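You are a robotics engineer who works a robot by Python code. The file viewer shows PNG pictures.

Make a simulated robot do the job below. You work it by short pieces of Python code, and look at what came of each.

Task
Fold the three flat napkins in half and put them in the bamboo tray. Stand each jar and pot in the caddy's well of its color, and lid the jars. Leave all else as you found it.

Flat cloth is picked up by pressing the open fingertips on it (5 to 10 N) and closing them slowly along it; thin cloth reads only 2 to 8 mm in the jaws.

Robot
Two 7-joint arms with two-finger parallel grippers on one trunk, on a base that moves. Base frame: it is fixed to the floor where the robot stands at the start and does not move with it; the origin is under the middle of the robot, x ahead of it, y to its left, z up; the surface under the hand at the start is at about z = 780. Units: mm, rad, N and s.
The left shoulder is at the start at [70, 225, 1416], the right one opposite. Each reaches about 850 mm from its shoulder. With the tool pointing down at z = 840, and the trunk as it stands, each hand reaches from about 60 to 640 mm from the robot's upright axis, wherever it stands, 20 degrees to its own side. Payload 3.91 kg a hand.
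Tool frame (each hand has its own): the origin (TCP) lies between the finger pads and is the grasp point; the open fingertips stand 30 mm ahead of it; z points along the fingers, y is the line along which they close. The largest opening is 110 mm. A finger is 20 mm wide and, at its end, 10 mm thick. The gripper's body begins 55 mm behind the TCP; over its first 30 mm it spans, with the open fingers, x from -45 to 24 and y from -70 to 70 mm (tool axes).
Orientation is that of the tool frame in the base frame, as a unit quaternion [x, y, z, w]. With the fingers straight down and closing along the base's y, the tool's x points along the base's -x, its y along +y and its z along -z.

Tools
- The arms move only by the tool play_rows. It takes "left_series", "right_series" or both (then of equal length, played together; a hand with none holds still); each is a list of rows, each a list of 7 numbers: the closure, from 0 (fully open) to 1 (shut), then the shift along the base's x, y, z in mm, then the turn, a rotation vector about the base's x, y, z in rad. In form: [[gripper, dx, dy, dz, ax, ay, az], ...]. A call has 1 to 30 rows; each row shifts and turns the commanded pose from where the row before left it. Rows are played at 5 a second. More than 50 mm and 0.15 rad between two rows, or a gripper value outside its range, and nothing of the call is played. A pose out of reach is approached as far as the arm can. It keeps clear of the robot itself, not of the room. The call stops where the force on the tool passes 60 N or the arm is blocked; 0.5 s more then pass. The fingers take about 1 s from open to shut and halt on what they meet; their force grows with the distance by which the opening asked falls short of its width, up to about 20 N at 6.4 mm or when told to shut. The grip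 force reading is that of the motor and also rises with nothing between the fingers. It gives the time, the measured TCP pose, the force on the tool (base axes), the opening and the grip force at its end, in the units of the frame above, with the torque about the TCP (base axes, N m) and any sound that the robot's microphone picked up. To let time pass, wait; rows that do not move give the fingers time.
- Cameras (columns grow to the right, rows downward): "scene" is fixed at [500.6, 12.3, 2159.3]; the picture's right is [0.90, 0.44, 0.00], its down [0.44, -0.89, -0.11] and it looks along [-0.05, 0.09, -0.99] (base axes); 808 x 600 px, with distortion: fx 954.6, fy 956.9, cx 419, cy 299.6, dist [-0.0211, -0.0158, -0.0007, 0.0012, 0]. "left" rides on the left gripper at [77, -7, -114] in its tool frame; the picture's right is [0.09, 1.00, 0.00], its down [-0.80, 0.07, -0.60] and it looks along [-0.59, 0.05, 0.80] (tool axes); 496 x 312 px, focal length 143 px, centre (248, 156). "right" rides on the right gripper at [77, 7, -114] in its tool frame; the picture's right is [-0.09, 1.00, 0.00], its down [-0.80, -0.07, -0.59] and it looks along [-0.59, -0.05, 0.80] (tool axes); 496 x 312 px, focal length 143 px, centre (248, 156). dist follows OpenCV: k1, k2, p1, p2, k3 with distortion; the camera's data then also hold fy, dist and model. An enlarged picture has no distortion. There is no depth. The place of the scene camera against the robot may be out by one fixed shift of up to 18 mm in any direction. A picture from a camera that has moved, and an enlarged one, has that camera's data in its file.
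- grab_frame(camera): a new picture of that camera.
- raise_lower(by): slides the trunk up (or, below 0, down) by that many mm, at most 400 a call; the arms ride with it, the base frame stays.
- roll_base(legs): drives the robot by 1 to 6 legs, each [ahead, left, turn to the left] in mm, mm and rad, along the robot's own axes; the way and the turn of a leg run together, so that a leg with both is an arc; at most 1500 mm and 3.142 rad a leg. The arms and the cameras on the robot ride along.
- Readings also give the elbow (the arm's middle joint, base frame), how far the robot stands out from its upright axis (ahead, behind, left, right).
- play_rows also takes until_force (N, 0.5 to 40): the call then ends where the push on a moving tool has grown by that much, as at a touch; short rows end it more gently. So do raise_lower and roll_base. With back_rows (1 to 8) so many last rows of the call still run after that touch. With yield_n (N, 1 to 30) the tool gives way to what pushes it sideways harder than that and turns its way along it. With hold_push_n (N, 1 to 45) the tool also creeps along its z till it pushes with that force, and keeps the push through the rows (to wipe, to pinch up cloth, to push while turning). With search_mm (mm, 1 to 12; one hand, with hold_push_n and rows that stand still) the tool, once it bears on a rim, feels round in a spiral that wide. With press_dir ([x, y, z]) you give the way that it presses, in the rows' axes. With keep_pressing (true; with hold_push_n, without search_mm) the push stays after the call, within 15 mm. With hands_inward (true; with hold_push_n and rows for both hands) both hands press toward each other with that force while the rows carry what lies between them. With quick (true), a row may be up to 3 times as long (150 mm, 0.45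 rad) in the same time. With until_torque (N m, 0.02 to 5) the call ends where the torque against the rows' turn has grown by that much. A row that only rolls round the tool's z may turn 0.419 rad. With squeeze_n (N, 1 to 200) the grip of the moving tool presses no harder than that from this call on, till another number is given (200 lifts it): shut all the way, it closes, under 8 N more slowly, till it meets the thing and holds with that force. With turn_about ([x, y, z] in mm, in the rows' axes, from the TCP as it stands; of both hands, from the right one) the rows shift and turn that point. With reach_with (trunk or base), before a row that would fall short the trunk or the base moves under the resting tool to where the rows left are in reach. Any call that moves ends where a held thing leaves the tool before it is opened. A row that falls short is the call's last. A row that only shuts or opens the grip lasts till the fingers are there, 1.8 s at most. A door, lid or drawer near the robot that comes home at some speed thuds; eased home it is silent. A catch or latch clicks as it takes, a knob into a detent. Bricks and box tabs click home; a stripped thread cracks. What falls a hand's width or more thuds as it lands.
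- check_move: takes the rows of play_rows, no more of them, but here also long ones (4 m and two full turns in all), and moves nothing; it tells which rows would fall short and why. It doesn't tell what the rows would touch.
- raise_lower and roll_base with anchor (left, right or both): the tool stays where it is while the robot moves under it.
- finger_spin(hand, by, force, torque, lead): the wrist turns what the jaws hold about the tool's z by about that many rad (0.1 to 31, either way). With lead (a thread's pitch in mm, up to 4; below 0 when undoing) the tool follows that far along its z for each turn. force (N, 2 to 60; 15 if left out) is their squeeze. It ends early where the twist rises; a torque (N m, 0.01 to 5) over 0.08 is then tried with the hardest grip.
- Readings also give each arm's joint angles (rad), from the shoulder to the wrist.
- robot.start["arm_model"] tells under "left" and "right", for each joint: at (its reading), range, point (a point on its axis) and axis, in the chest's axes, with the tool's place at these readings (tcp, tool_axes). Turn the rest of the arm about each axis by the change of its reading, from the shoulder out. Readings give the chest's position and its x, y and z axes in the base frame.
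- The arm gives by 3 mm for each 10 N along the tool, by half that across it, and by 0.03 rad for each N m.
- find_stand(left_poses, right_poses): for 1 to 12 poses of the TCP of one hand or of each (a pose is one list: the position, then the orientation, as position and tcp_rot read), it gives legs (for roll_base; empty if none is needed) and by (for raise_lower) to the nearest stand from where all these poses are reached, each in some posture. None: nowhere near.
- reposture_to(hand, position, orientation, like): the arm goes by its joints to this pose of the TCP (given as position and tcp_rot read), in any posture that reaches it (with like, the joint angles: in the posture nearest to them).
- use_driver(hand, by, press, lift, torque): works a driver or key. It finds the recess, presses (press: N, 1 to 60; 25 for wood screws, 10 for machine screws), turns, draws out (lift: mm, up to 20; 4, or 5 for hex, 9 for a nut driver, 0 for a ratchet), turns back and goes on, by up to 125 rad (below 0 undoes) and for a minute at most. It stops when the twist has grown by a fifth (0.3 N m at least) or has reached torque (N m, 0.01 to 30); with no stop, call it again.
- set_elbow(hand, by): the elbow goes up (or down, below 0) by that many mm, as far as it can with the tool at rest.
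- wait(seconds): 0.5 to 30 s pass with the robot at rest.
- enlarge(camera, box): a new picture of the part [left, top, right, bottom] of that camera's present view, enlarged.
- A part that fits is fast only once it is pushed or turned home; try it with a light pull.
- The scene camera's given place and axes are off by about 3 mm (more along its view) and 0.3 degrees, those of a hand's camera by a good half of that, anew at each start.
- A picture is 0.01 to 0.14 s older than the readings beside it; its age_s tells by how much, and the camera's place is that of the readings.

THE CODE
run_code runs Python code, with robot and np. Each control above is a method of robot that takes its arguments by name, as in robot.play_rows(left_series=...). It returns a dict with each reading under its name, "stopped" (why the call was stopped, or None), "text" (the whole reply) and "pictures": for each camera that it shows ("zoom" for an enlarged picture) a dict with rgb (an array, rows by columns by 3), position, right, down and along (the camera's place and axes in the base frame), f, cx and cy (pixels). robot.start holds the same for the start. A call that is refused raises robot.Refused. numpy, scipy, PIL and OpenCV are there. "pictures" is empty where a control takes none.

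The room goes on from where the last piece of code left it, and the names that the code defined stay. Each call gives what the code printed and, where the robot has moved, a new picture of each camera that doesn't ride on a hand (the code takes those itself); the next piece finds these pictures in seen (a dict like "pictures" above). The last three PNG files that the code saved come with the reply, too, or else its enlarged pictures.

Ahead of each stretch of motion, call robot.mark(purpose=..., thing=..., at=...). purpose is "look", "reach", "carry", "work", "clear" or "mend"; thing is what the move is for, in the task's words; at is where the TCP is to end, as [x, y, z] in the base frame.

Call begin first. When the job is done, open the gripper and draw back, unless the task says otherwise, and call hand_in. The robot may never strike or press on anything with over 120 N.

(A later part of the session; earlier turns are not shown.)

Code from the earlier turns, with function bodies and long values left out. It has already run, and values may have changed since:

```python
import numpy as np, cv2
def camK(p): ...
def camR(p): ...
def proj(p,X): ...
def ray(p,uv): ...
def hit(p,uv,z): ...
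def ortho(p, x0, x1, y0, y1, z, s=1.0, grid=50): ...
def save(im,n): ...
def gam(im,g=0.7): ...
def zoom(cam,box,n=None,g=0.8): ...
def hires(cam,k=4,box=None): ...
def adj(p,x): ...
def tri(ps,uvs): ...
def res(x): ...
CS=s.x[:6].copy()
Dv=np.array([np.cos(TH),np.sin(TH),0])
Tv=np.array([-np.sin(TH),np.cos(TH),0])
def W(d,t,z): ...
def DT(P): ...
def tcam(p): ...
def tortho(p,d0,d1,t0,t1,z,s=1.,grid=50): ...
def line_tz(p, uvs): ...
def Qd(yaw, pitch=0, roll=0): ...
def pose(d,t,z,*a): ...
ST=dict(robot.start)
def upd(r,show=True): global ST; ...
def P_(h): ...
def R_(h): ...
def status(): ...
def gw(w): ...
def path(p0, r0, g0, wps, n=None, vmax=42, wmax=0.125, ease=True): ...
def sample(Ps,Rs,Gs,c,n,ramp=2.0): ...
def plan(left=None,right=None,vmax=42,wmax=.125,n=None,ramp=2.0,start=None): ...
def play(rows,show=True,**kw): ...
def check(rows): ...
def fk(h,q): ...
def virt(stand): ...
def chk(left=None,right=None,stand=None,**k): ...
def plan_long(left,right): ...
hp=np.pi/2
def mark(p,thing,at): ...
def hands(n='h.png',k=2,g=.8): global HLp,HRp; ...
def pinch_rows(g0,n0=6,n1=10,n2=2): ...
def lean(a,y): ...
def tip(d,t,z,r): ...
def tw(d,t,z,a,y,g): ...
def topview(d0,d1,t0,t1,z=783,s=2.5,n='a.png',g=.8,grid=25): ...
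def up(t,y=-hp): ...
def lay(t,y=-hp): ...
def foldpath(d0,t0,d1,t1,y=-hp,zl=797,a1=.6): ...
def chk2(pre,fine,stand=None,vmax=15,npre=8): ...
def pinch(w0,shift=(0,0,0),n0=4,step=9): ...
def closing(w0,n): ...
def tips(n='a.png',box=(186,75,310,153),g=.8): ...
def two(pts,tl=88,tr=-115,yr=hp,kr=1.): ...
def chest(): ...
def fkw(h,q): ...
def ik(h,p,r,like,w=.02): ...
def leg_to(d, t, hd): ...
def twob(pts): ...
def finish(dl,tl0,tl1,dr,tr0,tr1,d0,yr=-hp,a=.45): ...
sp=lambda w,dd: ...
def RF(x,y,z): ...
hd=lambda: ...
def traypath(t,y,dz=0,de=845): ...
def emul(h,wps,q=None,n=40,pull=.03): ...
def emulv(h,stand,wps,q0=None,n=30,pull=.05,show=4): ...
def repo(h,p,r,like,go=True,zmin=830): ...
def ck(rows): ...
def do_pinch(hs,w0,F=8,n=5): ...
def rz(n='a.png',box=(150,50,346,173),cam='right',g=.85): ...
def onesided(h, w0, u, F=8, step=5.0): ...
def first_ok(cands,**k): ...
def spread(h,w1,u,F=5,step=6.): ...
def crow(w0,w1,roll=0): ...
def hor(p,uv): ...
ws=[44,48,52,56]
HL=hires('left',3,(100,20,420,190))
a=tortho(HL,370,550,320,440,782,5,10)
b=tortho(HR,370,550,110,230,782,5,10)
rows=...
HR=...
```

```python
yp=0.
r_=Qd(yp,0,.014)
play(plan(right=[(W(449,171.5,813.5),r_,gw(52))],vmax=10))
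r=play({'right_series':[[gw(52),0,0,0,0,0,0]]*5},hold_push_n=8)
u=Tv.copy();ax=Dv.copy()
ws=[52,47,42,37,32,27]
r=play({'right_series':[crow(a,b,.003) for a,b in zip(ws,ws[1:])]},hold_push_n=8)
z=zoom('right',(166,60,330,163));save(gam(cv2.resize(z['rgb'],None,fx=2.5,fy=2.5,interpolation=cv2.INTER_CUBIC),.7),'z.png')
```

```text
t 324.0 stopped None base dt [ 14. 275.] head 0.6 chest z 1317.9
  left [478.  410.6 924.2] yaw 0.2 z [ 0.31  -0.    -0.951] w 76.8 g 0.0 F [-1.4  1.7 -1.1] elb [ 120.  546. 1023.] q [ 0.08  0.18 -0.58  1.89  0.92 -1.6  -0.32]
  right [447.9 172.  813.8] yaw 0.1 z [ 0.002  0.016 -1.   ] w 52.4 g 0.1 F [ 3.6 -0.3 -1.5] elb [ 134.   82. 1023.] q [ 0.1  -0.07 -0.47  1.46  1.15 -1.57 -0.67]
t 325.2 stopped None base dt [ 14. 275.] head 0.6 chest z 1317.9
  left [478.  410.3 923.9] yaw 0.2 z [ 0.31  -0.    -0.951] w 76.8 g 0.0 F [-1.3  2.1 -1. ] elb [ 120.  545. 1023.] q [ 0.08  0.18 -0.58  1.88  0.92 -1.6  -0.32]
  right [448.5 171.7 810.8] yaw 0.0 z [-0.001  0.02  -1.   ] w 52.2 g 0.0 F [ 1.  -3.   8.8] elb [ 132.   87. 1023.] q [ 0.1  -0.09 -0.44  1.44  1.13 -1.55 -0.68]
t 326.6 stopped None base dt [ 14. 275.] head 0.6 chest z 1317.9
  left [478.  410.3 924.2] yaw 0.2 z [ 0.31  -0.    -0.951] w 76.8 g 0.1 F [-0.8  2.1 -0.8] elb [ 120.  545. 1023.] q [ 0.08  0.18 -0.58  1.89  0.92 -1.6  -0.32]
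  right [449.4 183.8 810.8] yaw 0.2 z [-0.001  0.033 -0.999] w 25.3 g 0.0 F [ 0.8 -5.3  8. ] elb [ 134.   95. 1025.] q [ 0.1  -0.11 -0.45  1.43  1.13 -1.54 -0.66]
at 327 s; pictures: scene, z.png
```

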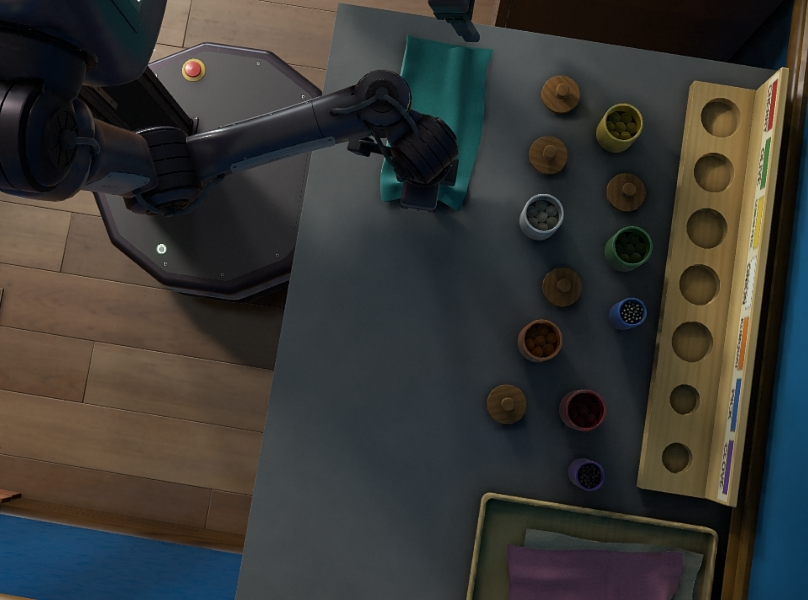

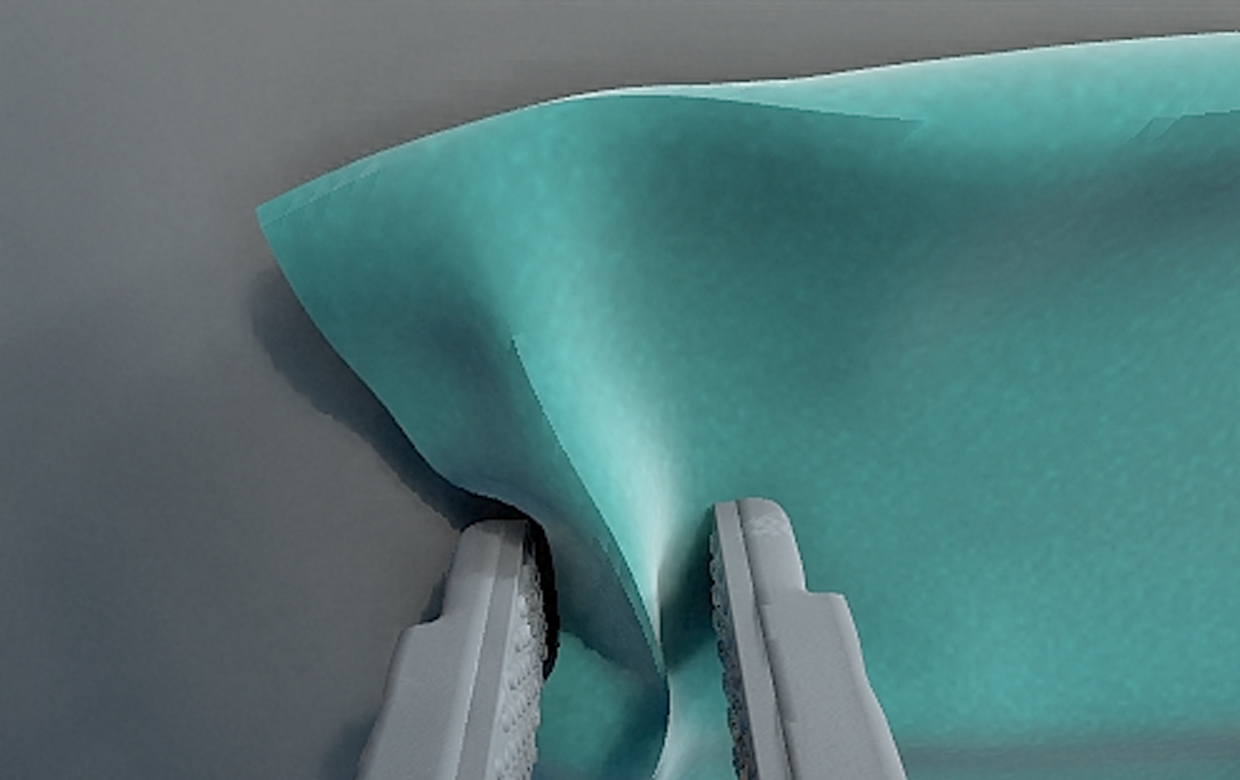

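```python
ws=[27,22,17,12,0]
r=play({'right_series':[crow(a,b,.002) for a,b in zip(ws,ws[1:])]+[[1,0,0,0,0,0,0]]*2},hold_push_n=8)
z=zoom('right',(166,70,330,173));save(gam(cv2.resize(z['rgb'],None,fx=2.5,fy=2.5,interpolation=cv2.INTER_CUBIC),.7),'z.png')
v=virt((20,-20,np.radians(5),1319))
endp=v(*tw(505,-342,1000,.4,hp,1));print(DT(endp[0]))
c3=dict(right=[tw(453,208,860,.22,.2,1),tw(470,185,945,.5,.7,1),tw(480,90,998,.52,1.3,1),endp])
c4=dict(right=[tw(455,208,860,.25,.35,1),tw(475,180,940,.55,.95,1),tw(485,85,998,.55,1.45,1),endp])
rows=first_ok([c3,c4],vmax=26,wmax=.09)
```

```text
t 328.2 stopped None base dt [ 14. 275.] head 0.6 chest z 1317.9
  left [477.8 409.9 924.3] yaw 0.3 z [ 0.31   0.002 -0.951] w 76.8 g 0.1 F [-0.8  1.8 -0.7] elb [ 120.  545. 1023.] q [ 0.08  0.18 -0.58  1.89  0.92 -1.6  -0.32]
  right [449.9 194.1 811.3] yaw 0.0 z [ 0.004  0.03  -1.   ] w 7.1 g 7.1 F [ 1.1 -8.   8.1] elb [ 136.   98. 1026.] q [ 0.11 -0.13 -0.47  1.42  1.14 -1.53 -0.65]
[ 461.23909368  -82.28467129 1026.53182982]
25 every row is in reach
at 328 s; pictures: scene, z.png
```

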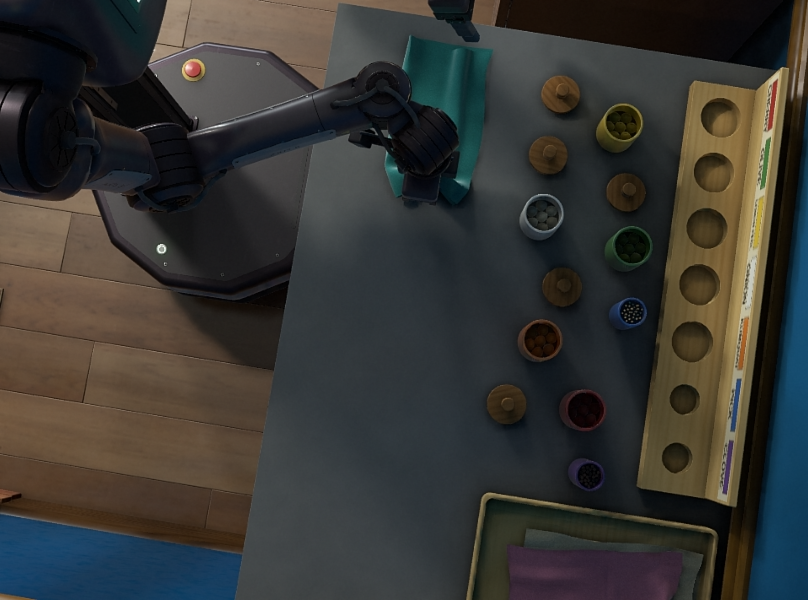

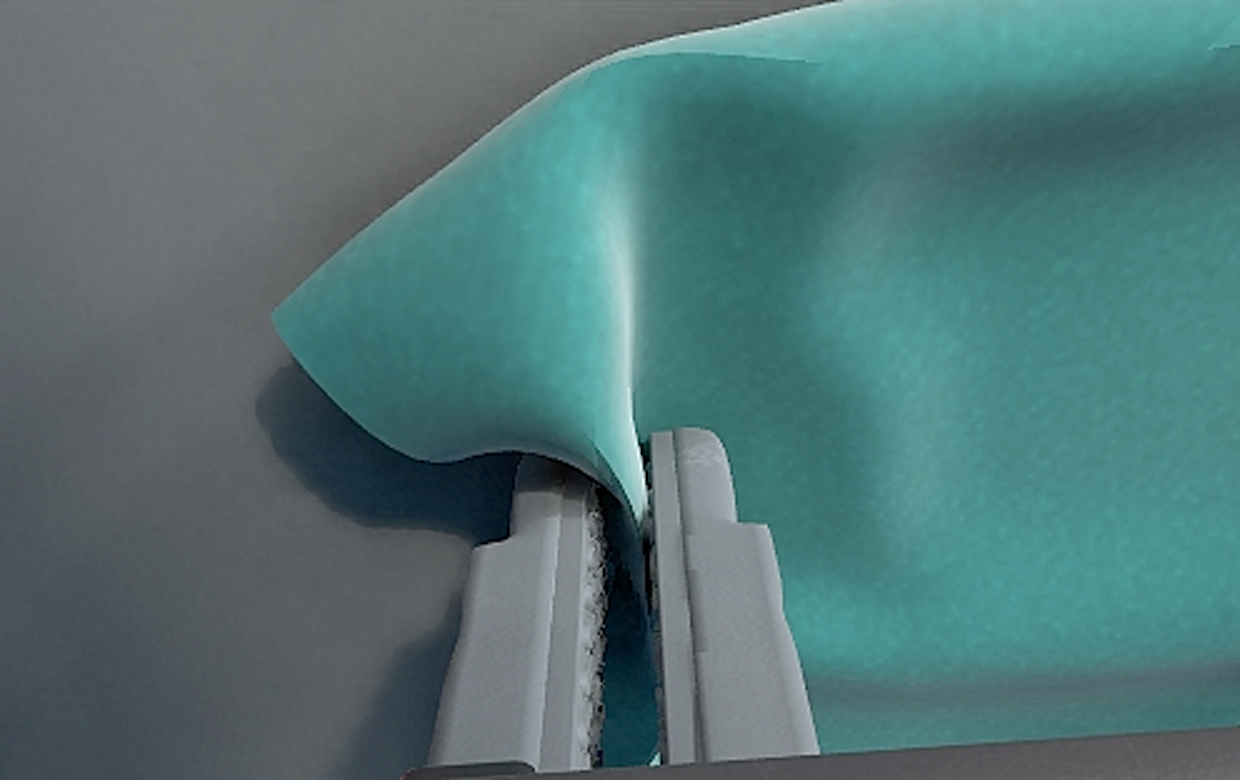

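```python
mark('carry','teal napkin',tip(505,-342,1000,lean(.4,hp)))
play(rows)
z=zoom('right',(186,55,340,175));save(gam(cv2.resize(z['rgb'],None,fx=2.5,fy=2.5,interpolation=cv2.INTER_CUBIC),.6),'z.png')
uv=proj(adj(robot.start['pictures']['scene'],CS),P_('right'))[0]
z=zoom('scene',(int(uv[0]-70),int(uv[1]-70),int(uv[0]+80),int(uv[1]+50)));save(gam(cv2.resize(z['rgb'],None,fx=1.3,fy=1.3,interpolation=cv2.INTER_CUBIC),.6),'a.png')
```

```text
t 335.1 stopped None base dt [ 14. 275.] head 0.6 chest z 1317.6
  left [478.  410.  924.2] yaw 0.3 z [ 0.31   0.002 -0.951] w 76.8 g 0.2 F [ 0.1  2.3 -0.5] elb [ 120.  546. 1023.] q [ 0.08  0.18 -0.58  1.89  0.92 -1.6  -0.32]
  right [ 459.4  -80.6 1024.3] yaw 85.6 z [ 0.379 -0.03  -0.925] w 2.8 g 20.3 F [ 2.9 -0.2 -1.5] elb [ 113.   77. 1020.] q [ 0.03 -0.11  0.43  2.18  0.09 -1.8  -2.02]
at 336 s; pictures: scene, z.png, a.png
```

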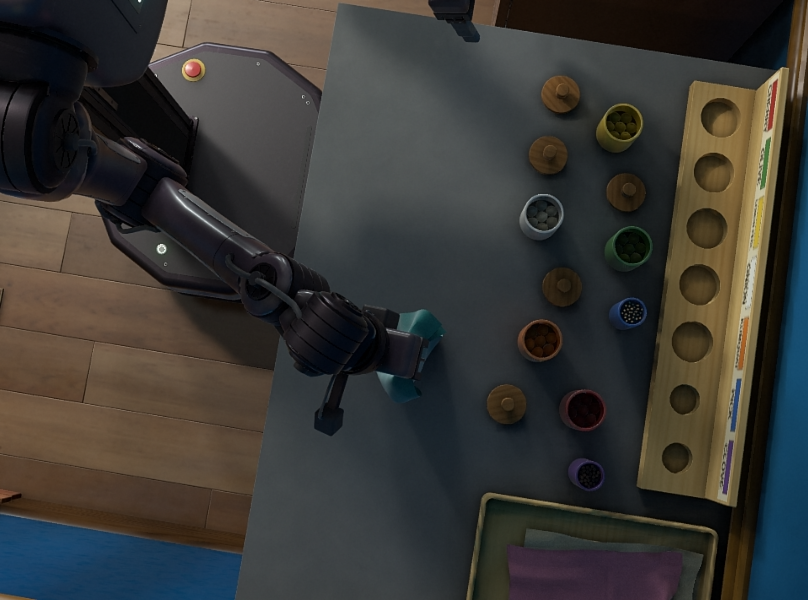

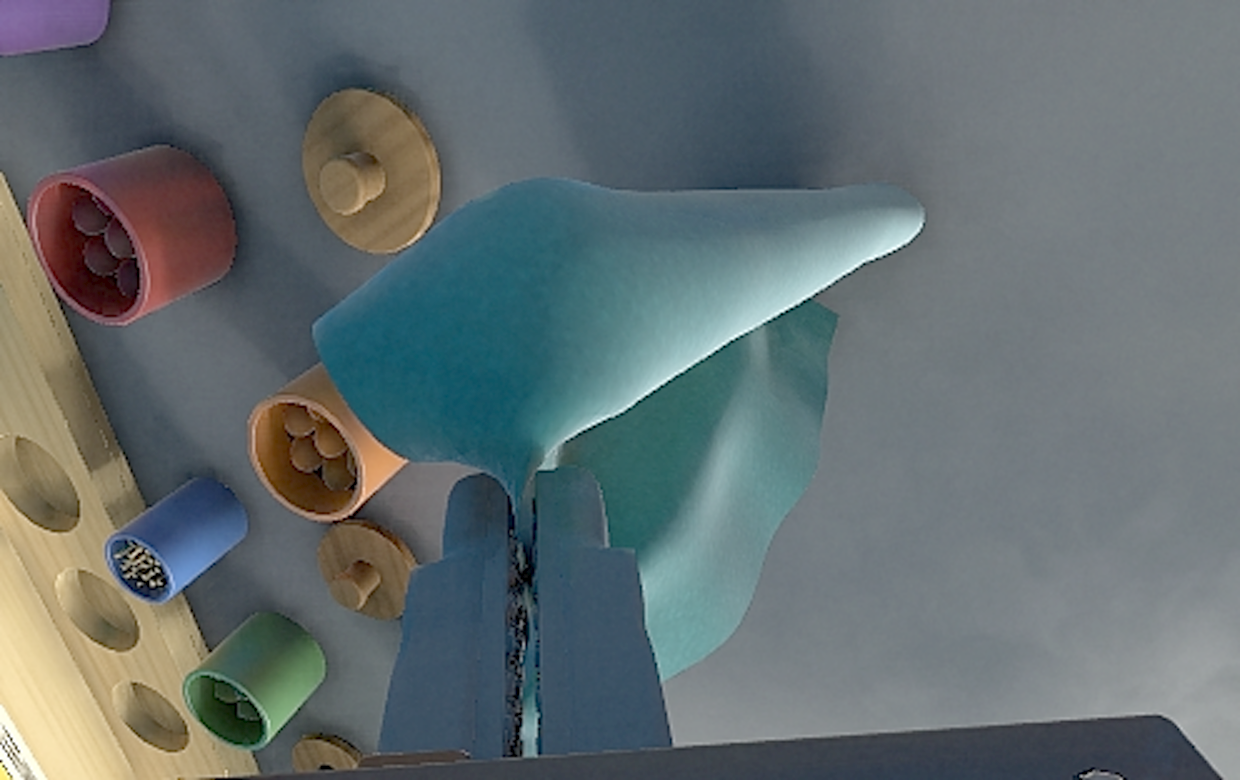

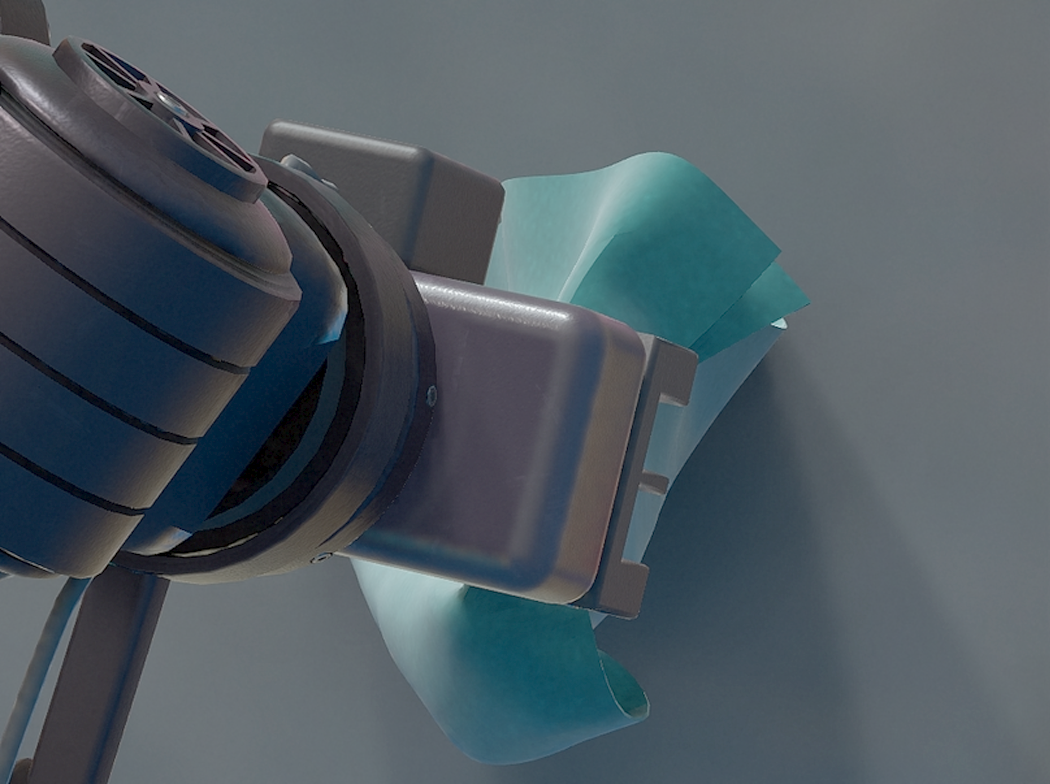

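```python
HR4=hires('right',4,(100,20,280,190))
play({'right_series':[[1,0,0,8,0,0,0],[1,0,0,8,0,0,0]]},False)
upd(robot.roll_base(legs=[leg_to(20,-20,np.radians(5))]))
z=zoom('right',(186,45,360,175));save(gam(cv2.resize(z['rgb'],None,fx=2.5,fy=2.5,interpolation=cv2.INTER_CUBIC),.6),'z.png')
z=zoom('scene',(340,490,480,600));save(gam(cv2.resize(z['rgb'],None,fx=1.3,fy=1.3,interpolation=cv2.INTER_CUBIC),.6),'a.png')
```

```text
t 339.1 stopped None base dt [ 18. -17.] head 5.0 chest z 1317.6
  left [471.2 153.6 924. ] yaw 4.7 z [ 0.314  0.021 -0.949] w 76.8 g 0.2 F [-1.   1.1 -0.9] elb [ 101.  260. 1022.] q [ 0.07  0.18 -0.57  1.89  0.92 -1.58 -0.33]
  right [ 491.2 -336.8 1040.2] yaw 90.0 z [ 0.379  0.002 -0.925] w 2.8 g 19.8 F [-0.9  0.2  0.1] elb [ 141. -211. 1020.] q [ 0.06 -0.09  0.43  2.2   0.09 -1.85 -2.  ]
at 340 s; pictures: scene, z.png, a.png
```

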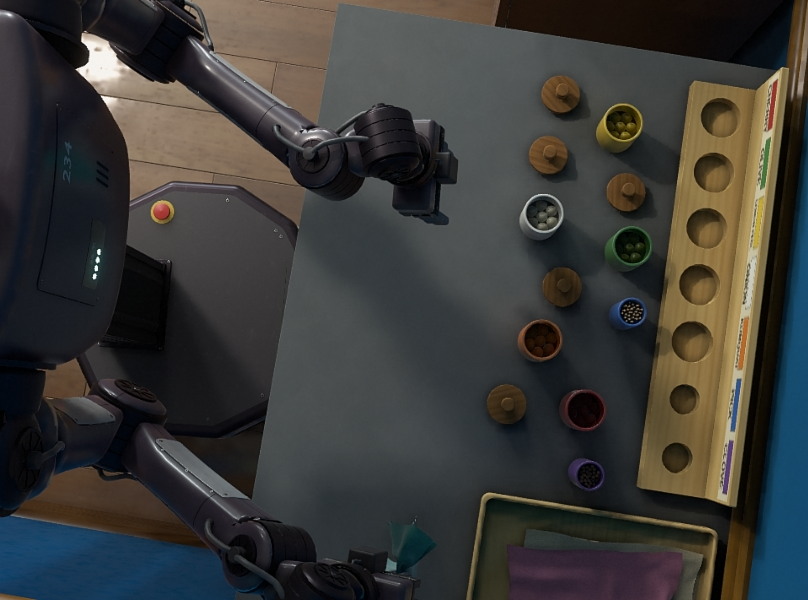

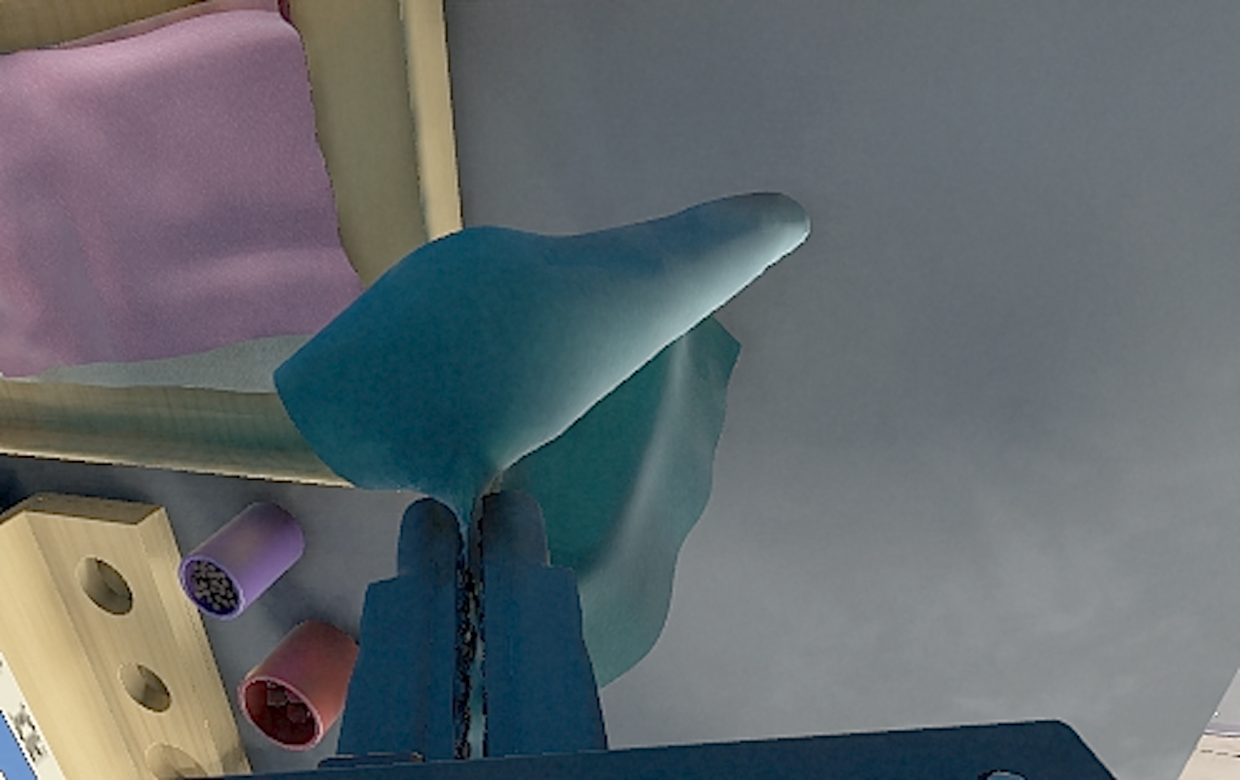

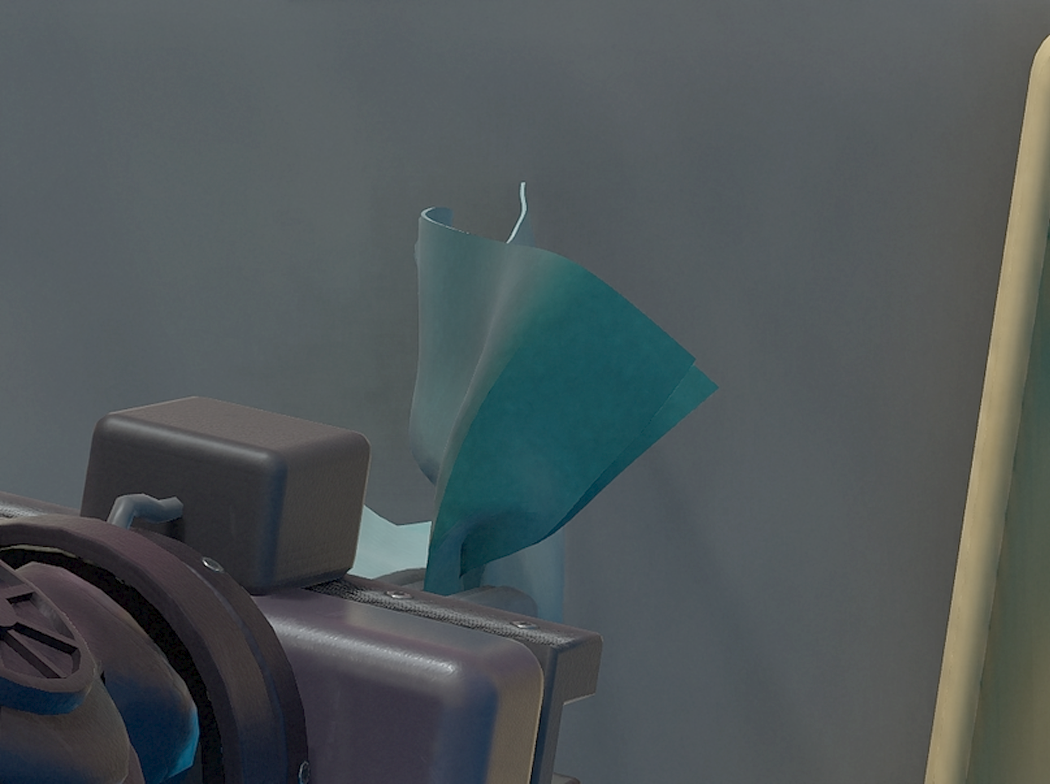

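```python
HR5=hires('right',4,(150,90,280,190))
mark('carry','teal napkin',tip(843,-350,797,lean(0,hp)))
rows=first_ok([dict(right=[tw(510,-343,995,.38,hp,1),tw(556,-348,952,.35,hp,1),tw(600,-350,910,.33,hp,1),tw(640,-350,872,.3,hp,1)])],vmax=20)
if rows:
    play(rows)
    HR=hires('right',3,(100,0,496,200))
    save(gam(tortho(HR,400,720,-480,-220,783,3.5,20),.6),'a.png')
    z=zoom('scene',(340,480,540,600),'z.png',.6)
```

```text
12 every row is in reach
t 344.7 stopped None base dt [ 18. -17.] head 5.0 chest z 1317.6
  left [471.1 154.3 923.9] yaw 4.7 z [ 0.314  0.021 -0.949] w 76.8 g 0.1 F [-0.8  1.  -0.7] elb [ 101.  261. 1022.] q [ 0.07  0.18 -0.57  1.9   0.92 -1.59 -0.33]
  right [ 631.3 -349.4  900.9] yaw 90.0 z [ 0.297  0.001 -0.955] w 2.8 g 20.3 F [2.8 1.2 0.4] elb [ 229. -241. 1043.] q [ 0.35  0.04  0.38  1.4   0.06 -1.45 -1.93]
at 345 s; pictures: scene, a.png, z.png
```

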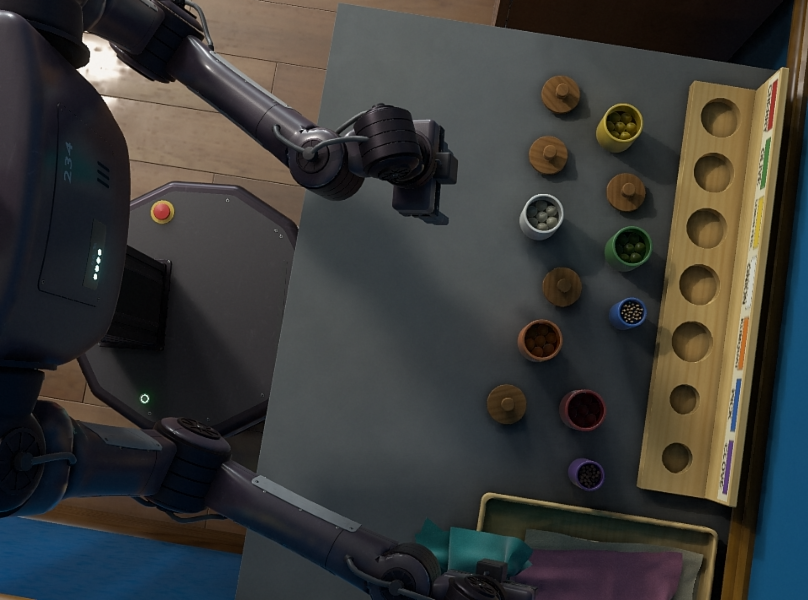

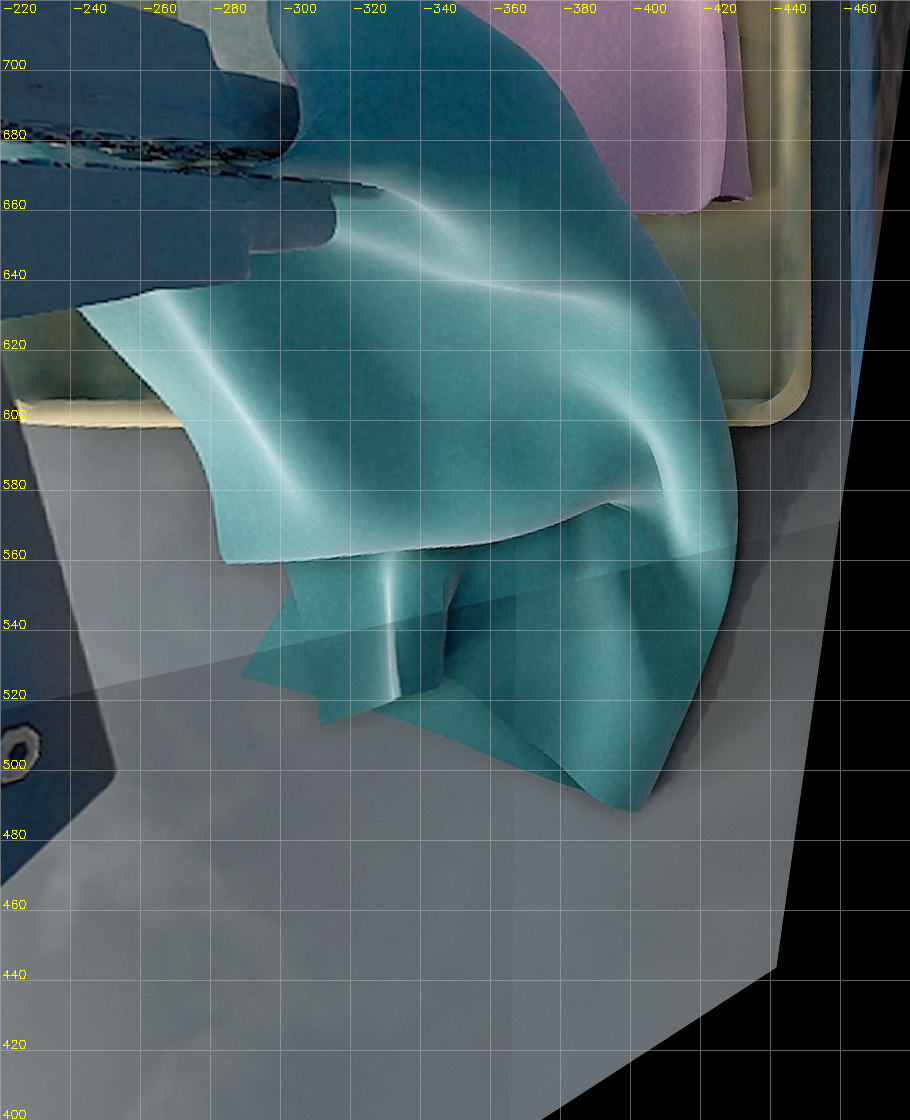

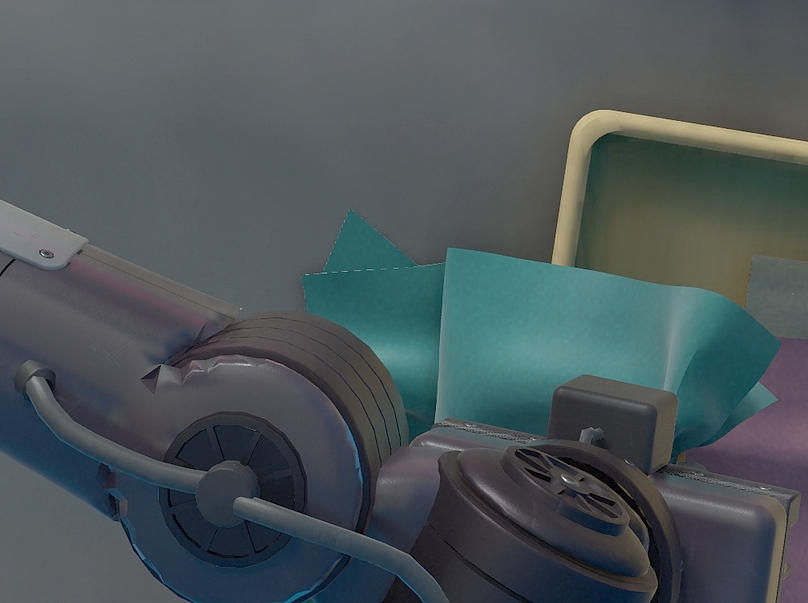

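```python
upd(robot.roll_base(legs=[leg_to(213,-17,hd())]))
HR=hires('right',3,(100,0,496,200))
save(gam(tortho(HR,560,940,-480,-220,792,3.5,20),.6),'a.png')
p=topview(560,940,-400,-220,795,3.5,'b.png',.6,20)
```

```text
t 351.0 stopped None base dt [214. -15.] head 5.1 chest z 1317.5
  left [666.1 154.9 923.6] yaw 4.7 z [ 0.314  0.021 -0.949] w 76.8 g 0.1 F [-0.3  2.4 -0.3] elb [ 296.  261. 1022.] q [ 0.07  0.18 -0.57  1.9   0.92 -1.59 -0.33]
  right [ 826.  -348.7  900.6] yaw 90.0 z [ 0.297  0.001 -0.955] w 2.8 g 19.8 F [ 0.3 -0.2  1.3] elb [ 424. -241. 1043.] q [ 0.35  0.04  0.38  1.4   0.06 -1.45 -1.93]
at 351 s; pictures: scene, a.png, b.png
```

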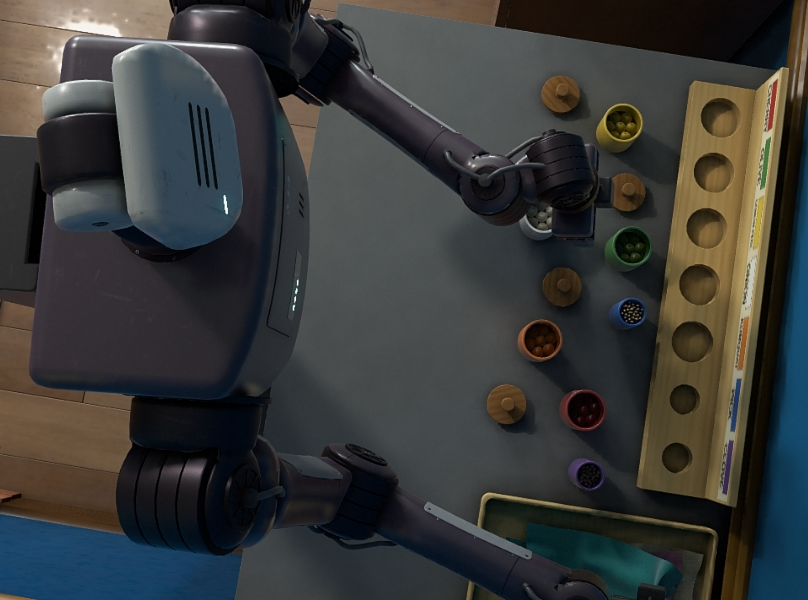

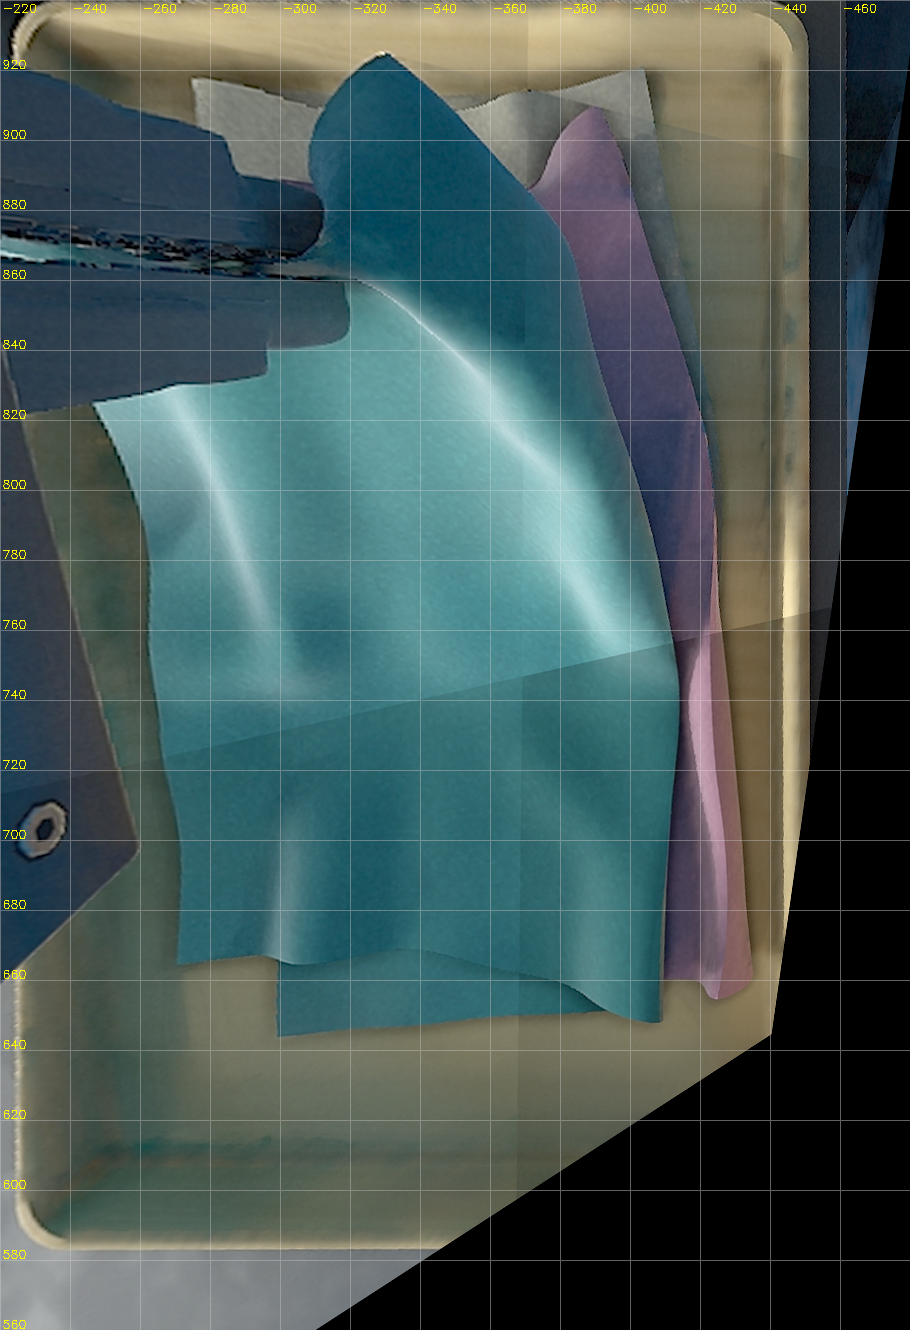

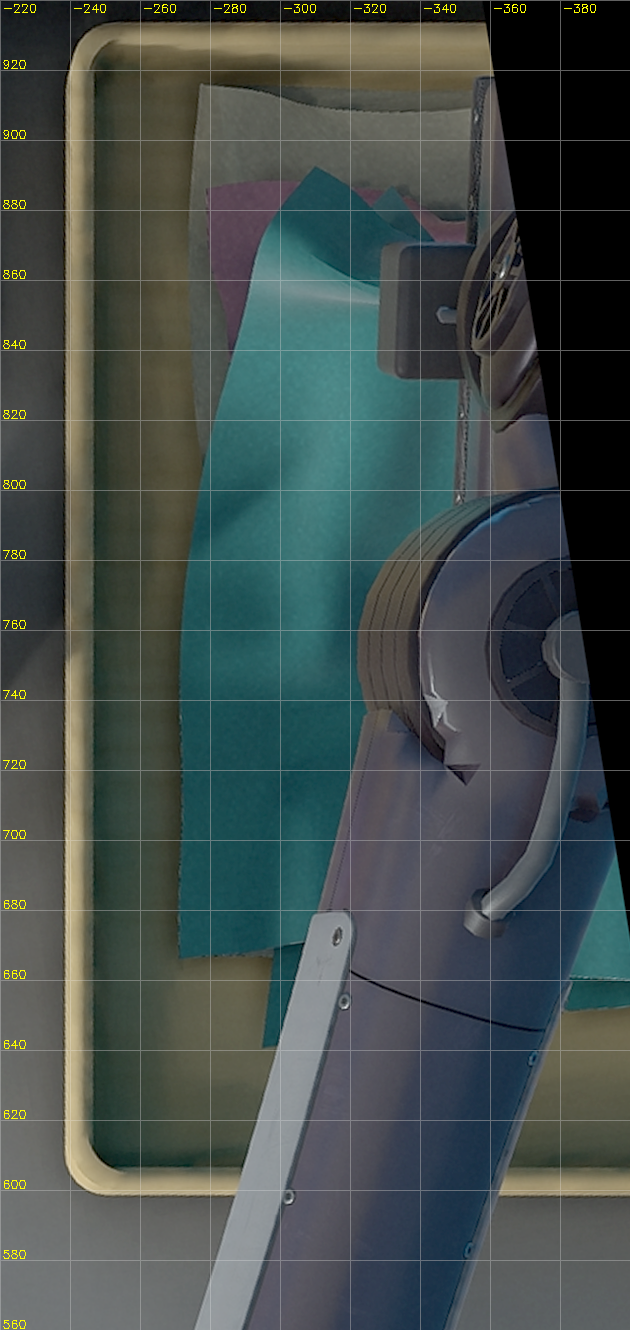

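```python
mark('carry','teal napkin',tip(849,-347,795,lean(.06,hp)))
rows=first_ok([dict(right=[tw(846,-348,842,.38,hp,1),tw(854,-347,818,.38,hp,1),tw(851,-347,805,.25,hp,1),tw(849,-347,796,.06,hp,1)])],vmax=14,wmax=.07)
if rows:
    play(rows)
    mark('clear','teal napkin',tip(870,-347,795,lean(.06,hp)))
    ws=[3,13,22,31,40,48]
    play({'right_series':[[gw(b)]+list(map(float,Dv*(b-a)/2))+[0,0,0] for a,b in zip(ws,ws[1:])]+[[gw(48),0,0,0,0,0,0]]})
    z=zoom('right',(166,60,330,163));save(gam(cv2.resize(z['rgb'],None,fx=2.5,fy=2.5,interpolation=cv2.INTER_CUBIC),.6),'z.png')
    HR=hires('right',4,(150,20,420,200))
    save(gam(tortho(HR,720,940,-480,-220,794,4,20),.55),'a.png')
    p=topview(760,940,-380,-220,797,5,'b.png',.5,20)
```

```text
10 every row is in reach
t 353.5 stopped None base dt [214. -15.] head 5.1 chest z 1317.6
  left [665.5 155.1 923.8] yaw 4.7 z [ 0.314  0.021 -0.949] w 76.8 g 0.0 F [-0.2  2.3 -0.5] elb [ 295.  261. 1022.] q [ 0.06  0.18 -0.57  1.9   0.92 -1.58 -0.33]
  right [ 847.2 -347.6  828.1] yaw 89.7 z [ 0.059  0.001 -0.998] w 2.8 g 20.5 F [ 3.  -2.   2.7] elb [ 487. -267. 1083.] q [ 0.59  0.15  0.27  0.84  0.08 -1.39 -1.87]
t 355.8 stopped None base dt [214. -15.] head 5.1 chest z 1317.5
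  left [665.8 154.7 923.9] yaw 4.7 z [ 0.314  0.021 -0.949] w 76.8 g 0.0 F [-0.1  2.4 -0.5] elb [ 295.  262. 1022.] q [ 0.06  0.18 -0.57  1.9   0.92 -1.59 -0.33]
  right [ 869.2 -346.1  826.1] yaw 90.1 z [ 0.057 -0.003 -0.998] w 48.3 g 0.1 F [ 3.5 -3.   0.1] elb [ 512. -271. 1106.] q [ 0.7   0.17  0.24  0.66  0.07 -1.32 -1.85]
at 356 s; pictures: scene, z.png, a.png, b.png
```

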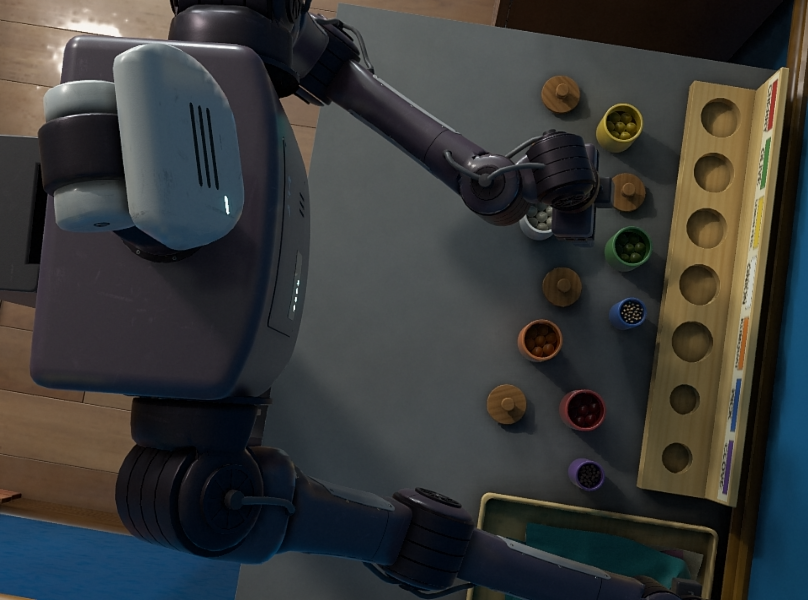

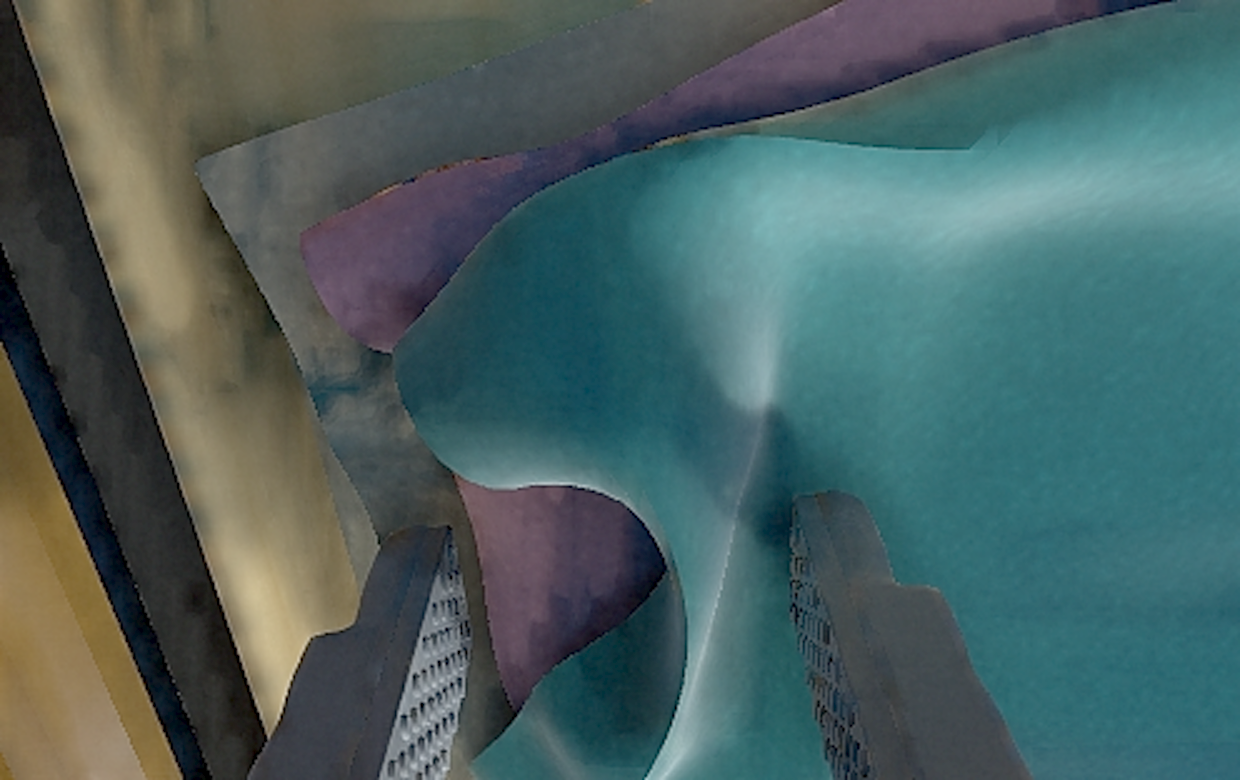

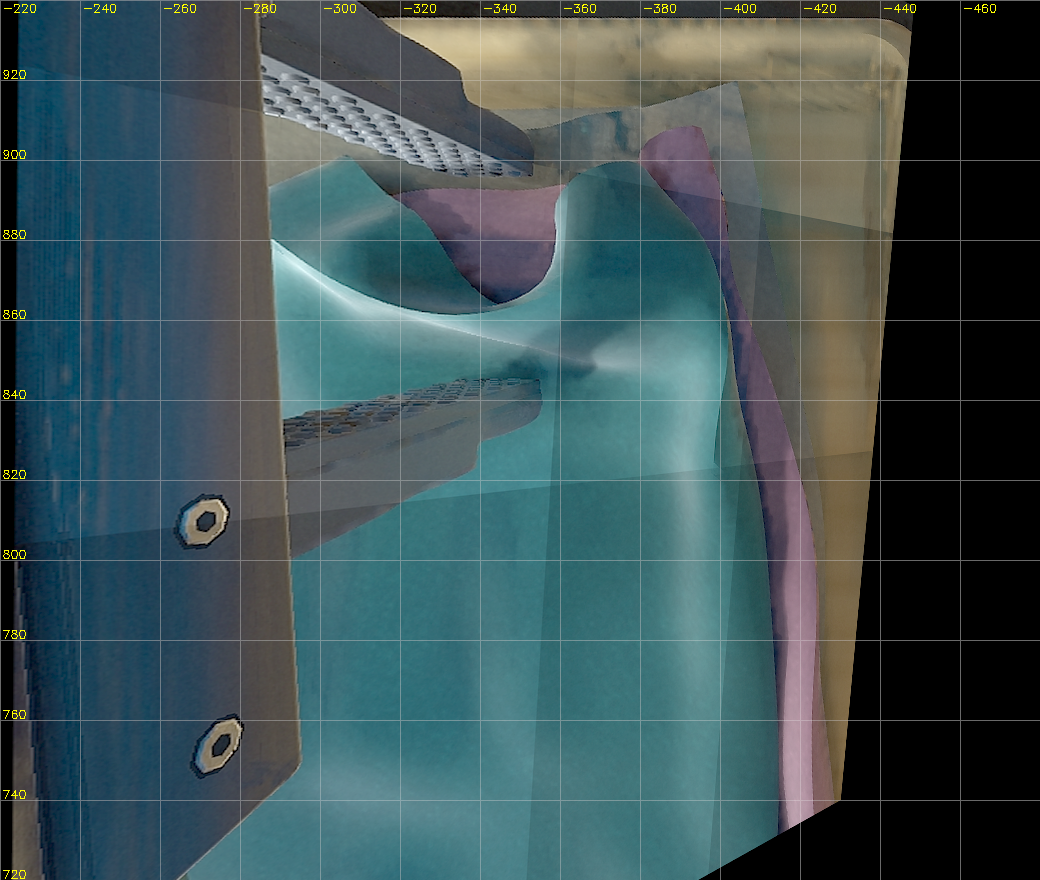

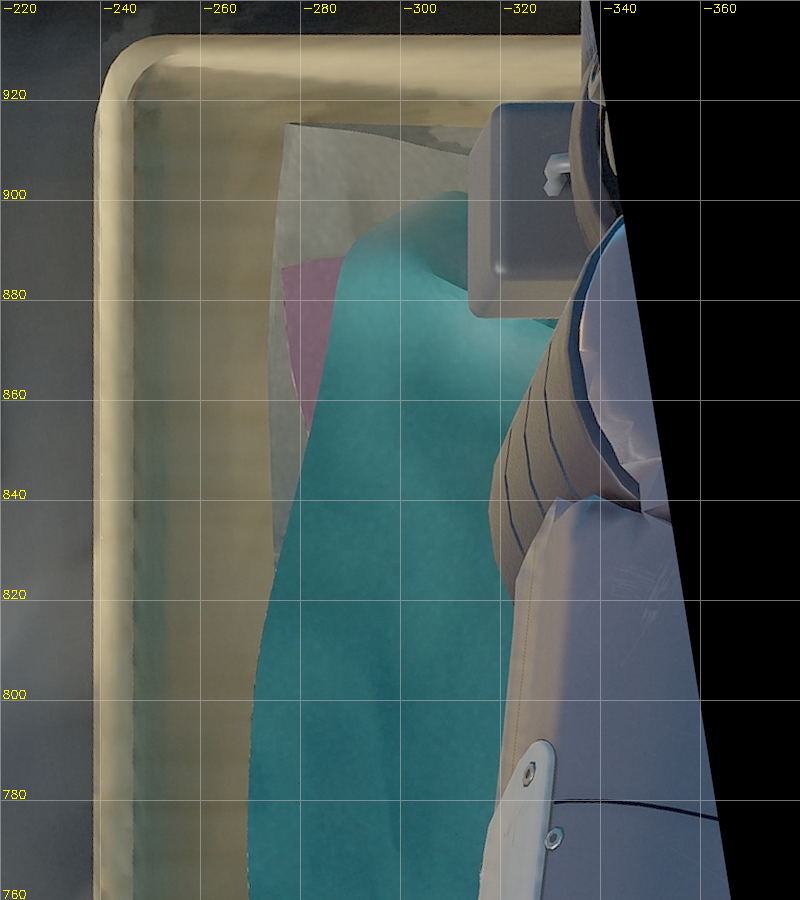

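```python
mark('work','teal napkin',tip(862,-314,791,lean(0,hp)))
rows=first_ok([dict(right=[tw(870,-344,814,.05,hp,gw(48)),tw(868,-328,826,.03,hp,gw(40)),tw(867,-314,818,0.01,hp,gw(33)),tw(867,-314,795,0,hp,gw(33))])],vmax=13,wmax=.07)
if rows:
    play(rows)
    r=play({'right_series':[[gw(33),0,0,0,0,0,0]]*5},hold_push_n=7)
    z=zoom('right',(156,50,340,166));save(gam(cv2.resize(z['rgb'],None,fx=2.5,fy=2.5,interpolation=cv2.INTER_CUBIC),.6),'z.png')
```

```text
8 every row is in reach
t 358.1 stopped None base dt [214. -15.] head 5.1 chest z 1317.5
  left [665.8 154.9 923.8] yaw 4.7 z [ 0.314  0.021 -0.949] w 76.8 g 0.1 F [-0.1  2.2 -0.4] elb [ 295.  262. 1022.] q [ 0.06  0.18 -0.57  1.9   0.92 -1.59 -0.33]
  right [ 867.2 -314.5  824.5] yaw 89.7 z [-0.002  0.006 -1.   ] w 31.5 g 0.1 F [ 1.6 -2.4 -0.3] elb [ 520. -261. 1112.] q [ 0.74  0.14  0.19  0.61  0.08 -1.36 -1.79]
t 359.3 stopped None base dt [214. -15.] head 5.1 chest z 1317.7
  left [665.2 155.1 924. ] yaw 4.7 z [ 0.314  0.021 -0.949] w 76.8 g 0.1 F [ 0.1  2.4 -0.5] elb [ 295.  261. 1022.] q [ 0.07  0.18 -0.57  1.9   0.92 -1.58 -0.33]
  right [ 867.9 -314.2  819.9] yaw 89.7 z [ 0.002  0.007 -1.   ] w 31.5 g 0.2 F [-0.2 -1.1  7. ] elb [ 524. -262. 1117.] q [ 0.76  0.15  0.19  0.56  0.08 -1.33 -1.78]
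at 359 s; pictures: scene, z.png
```

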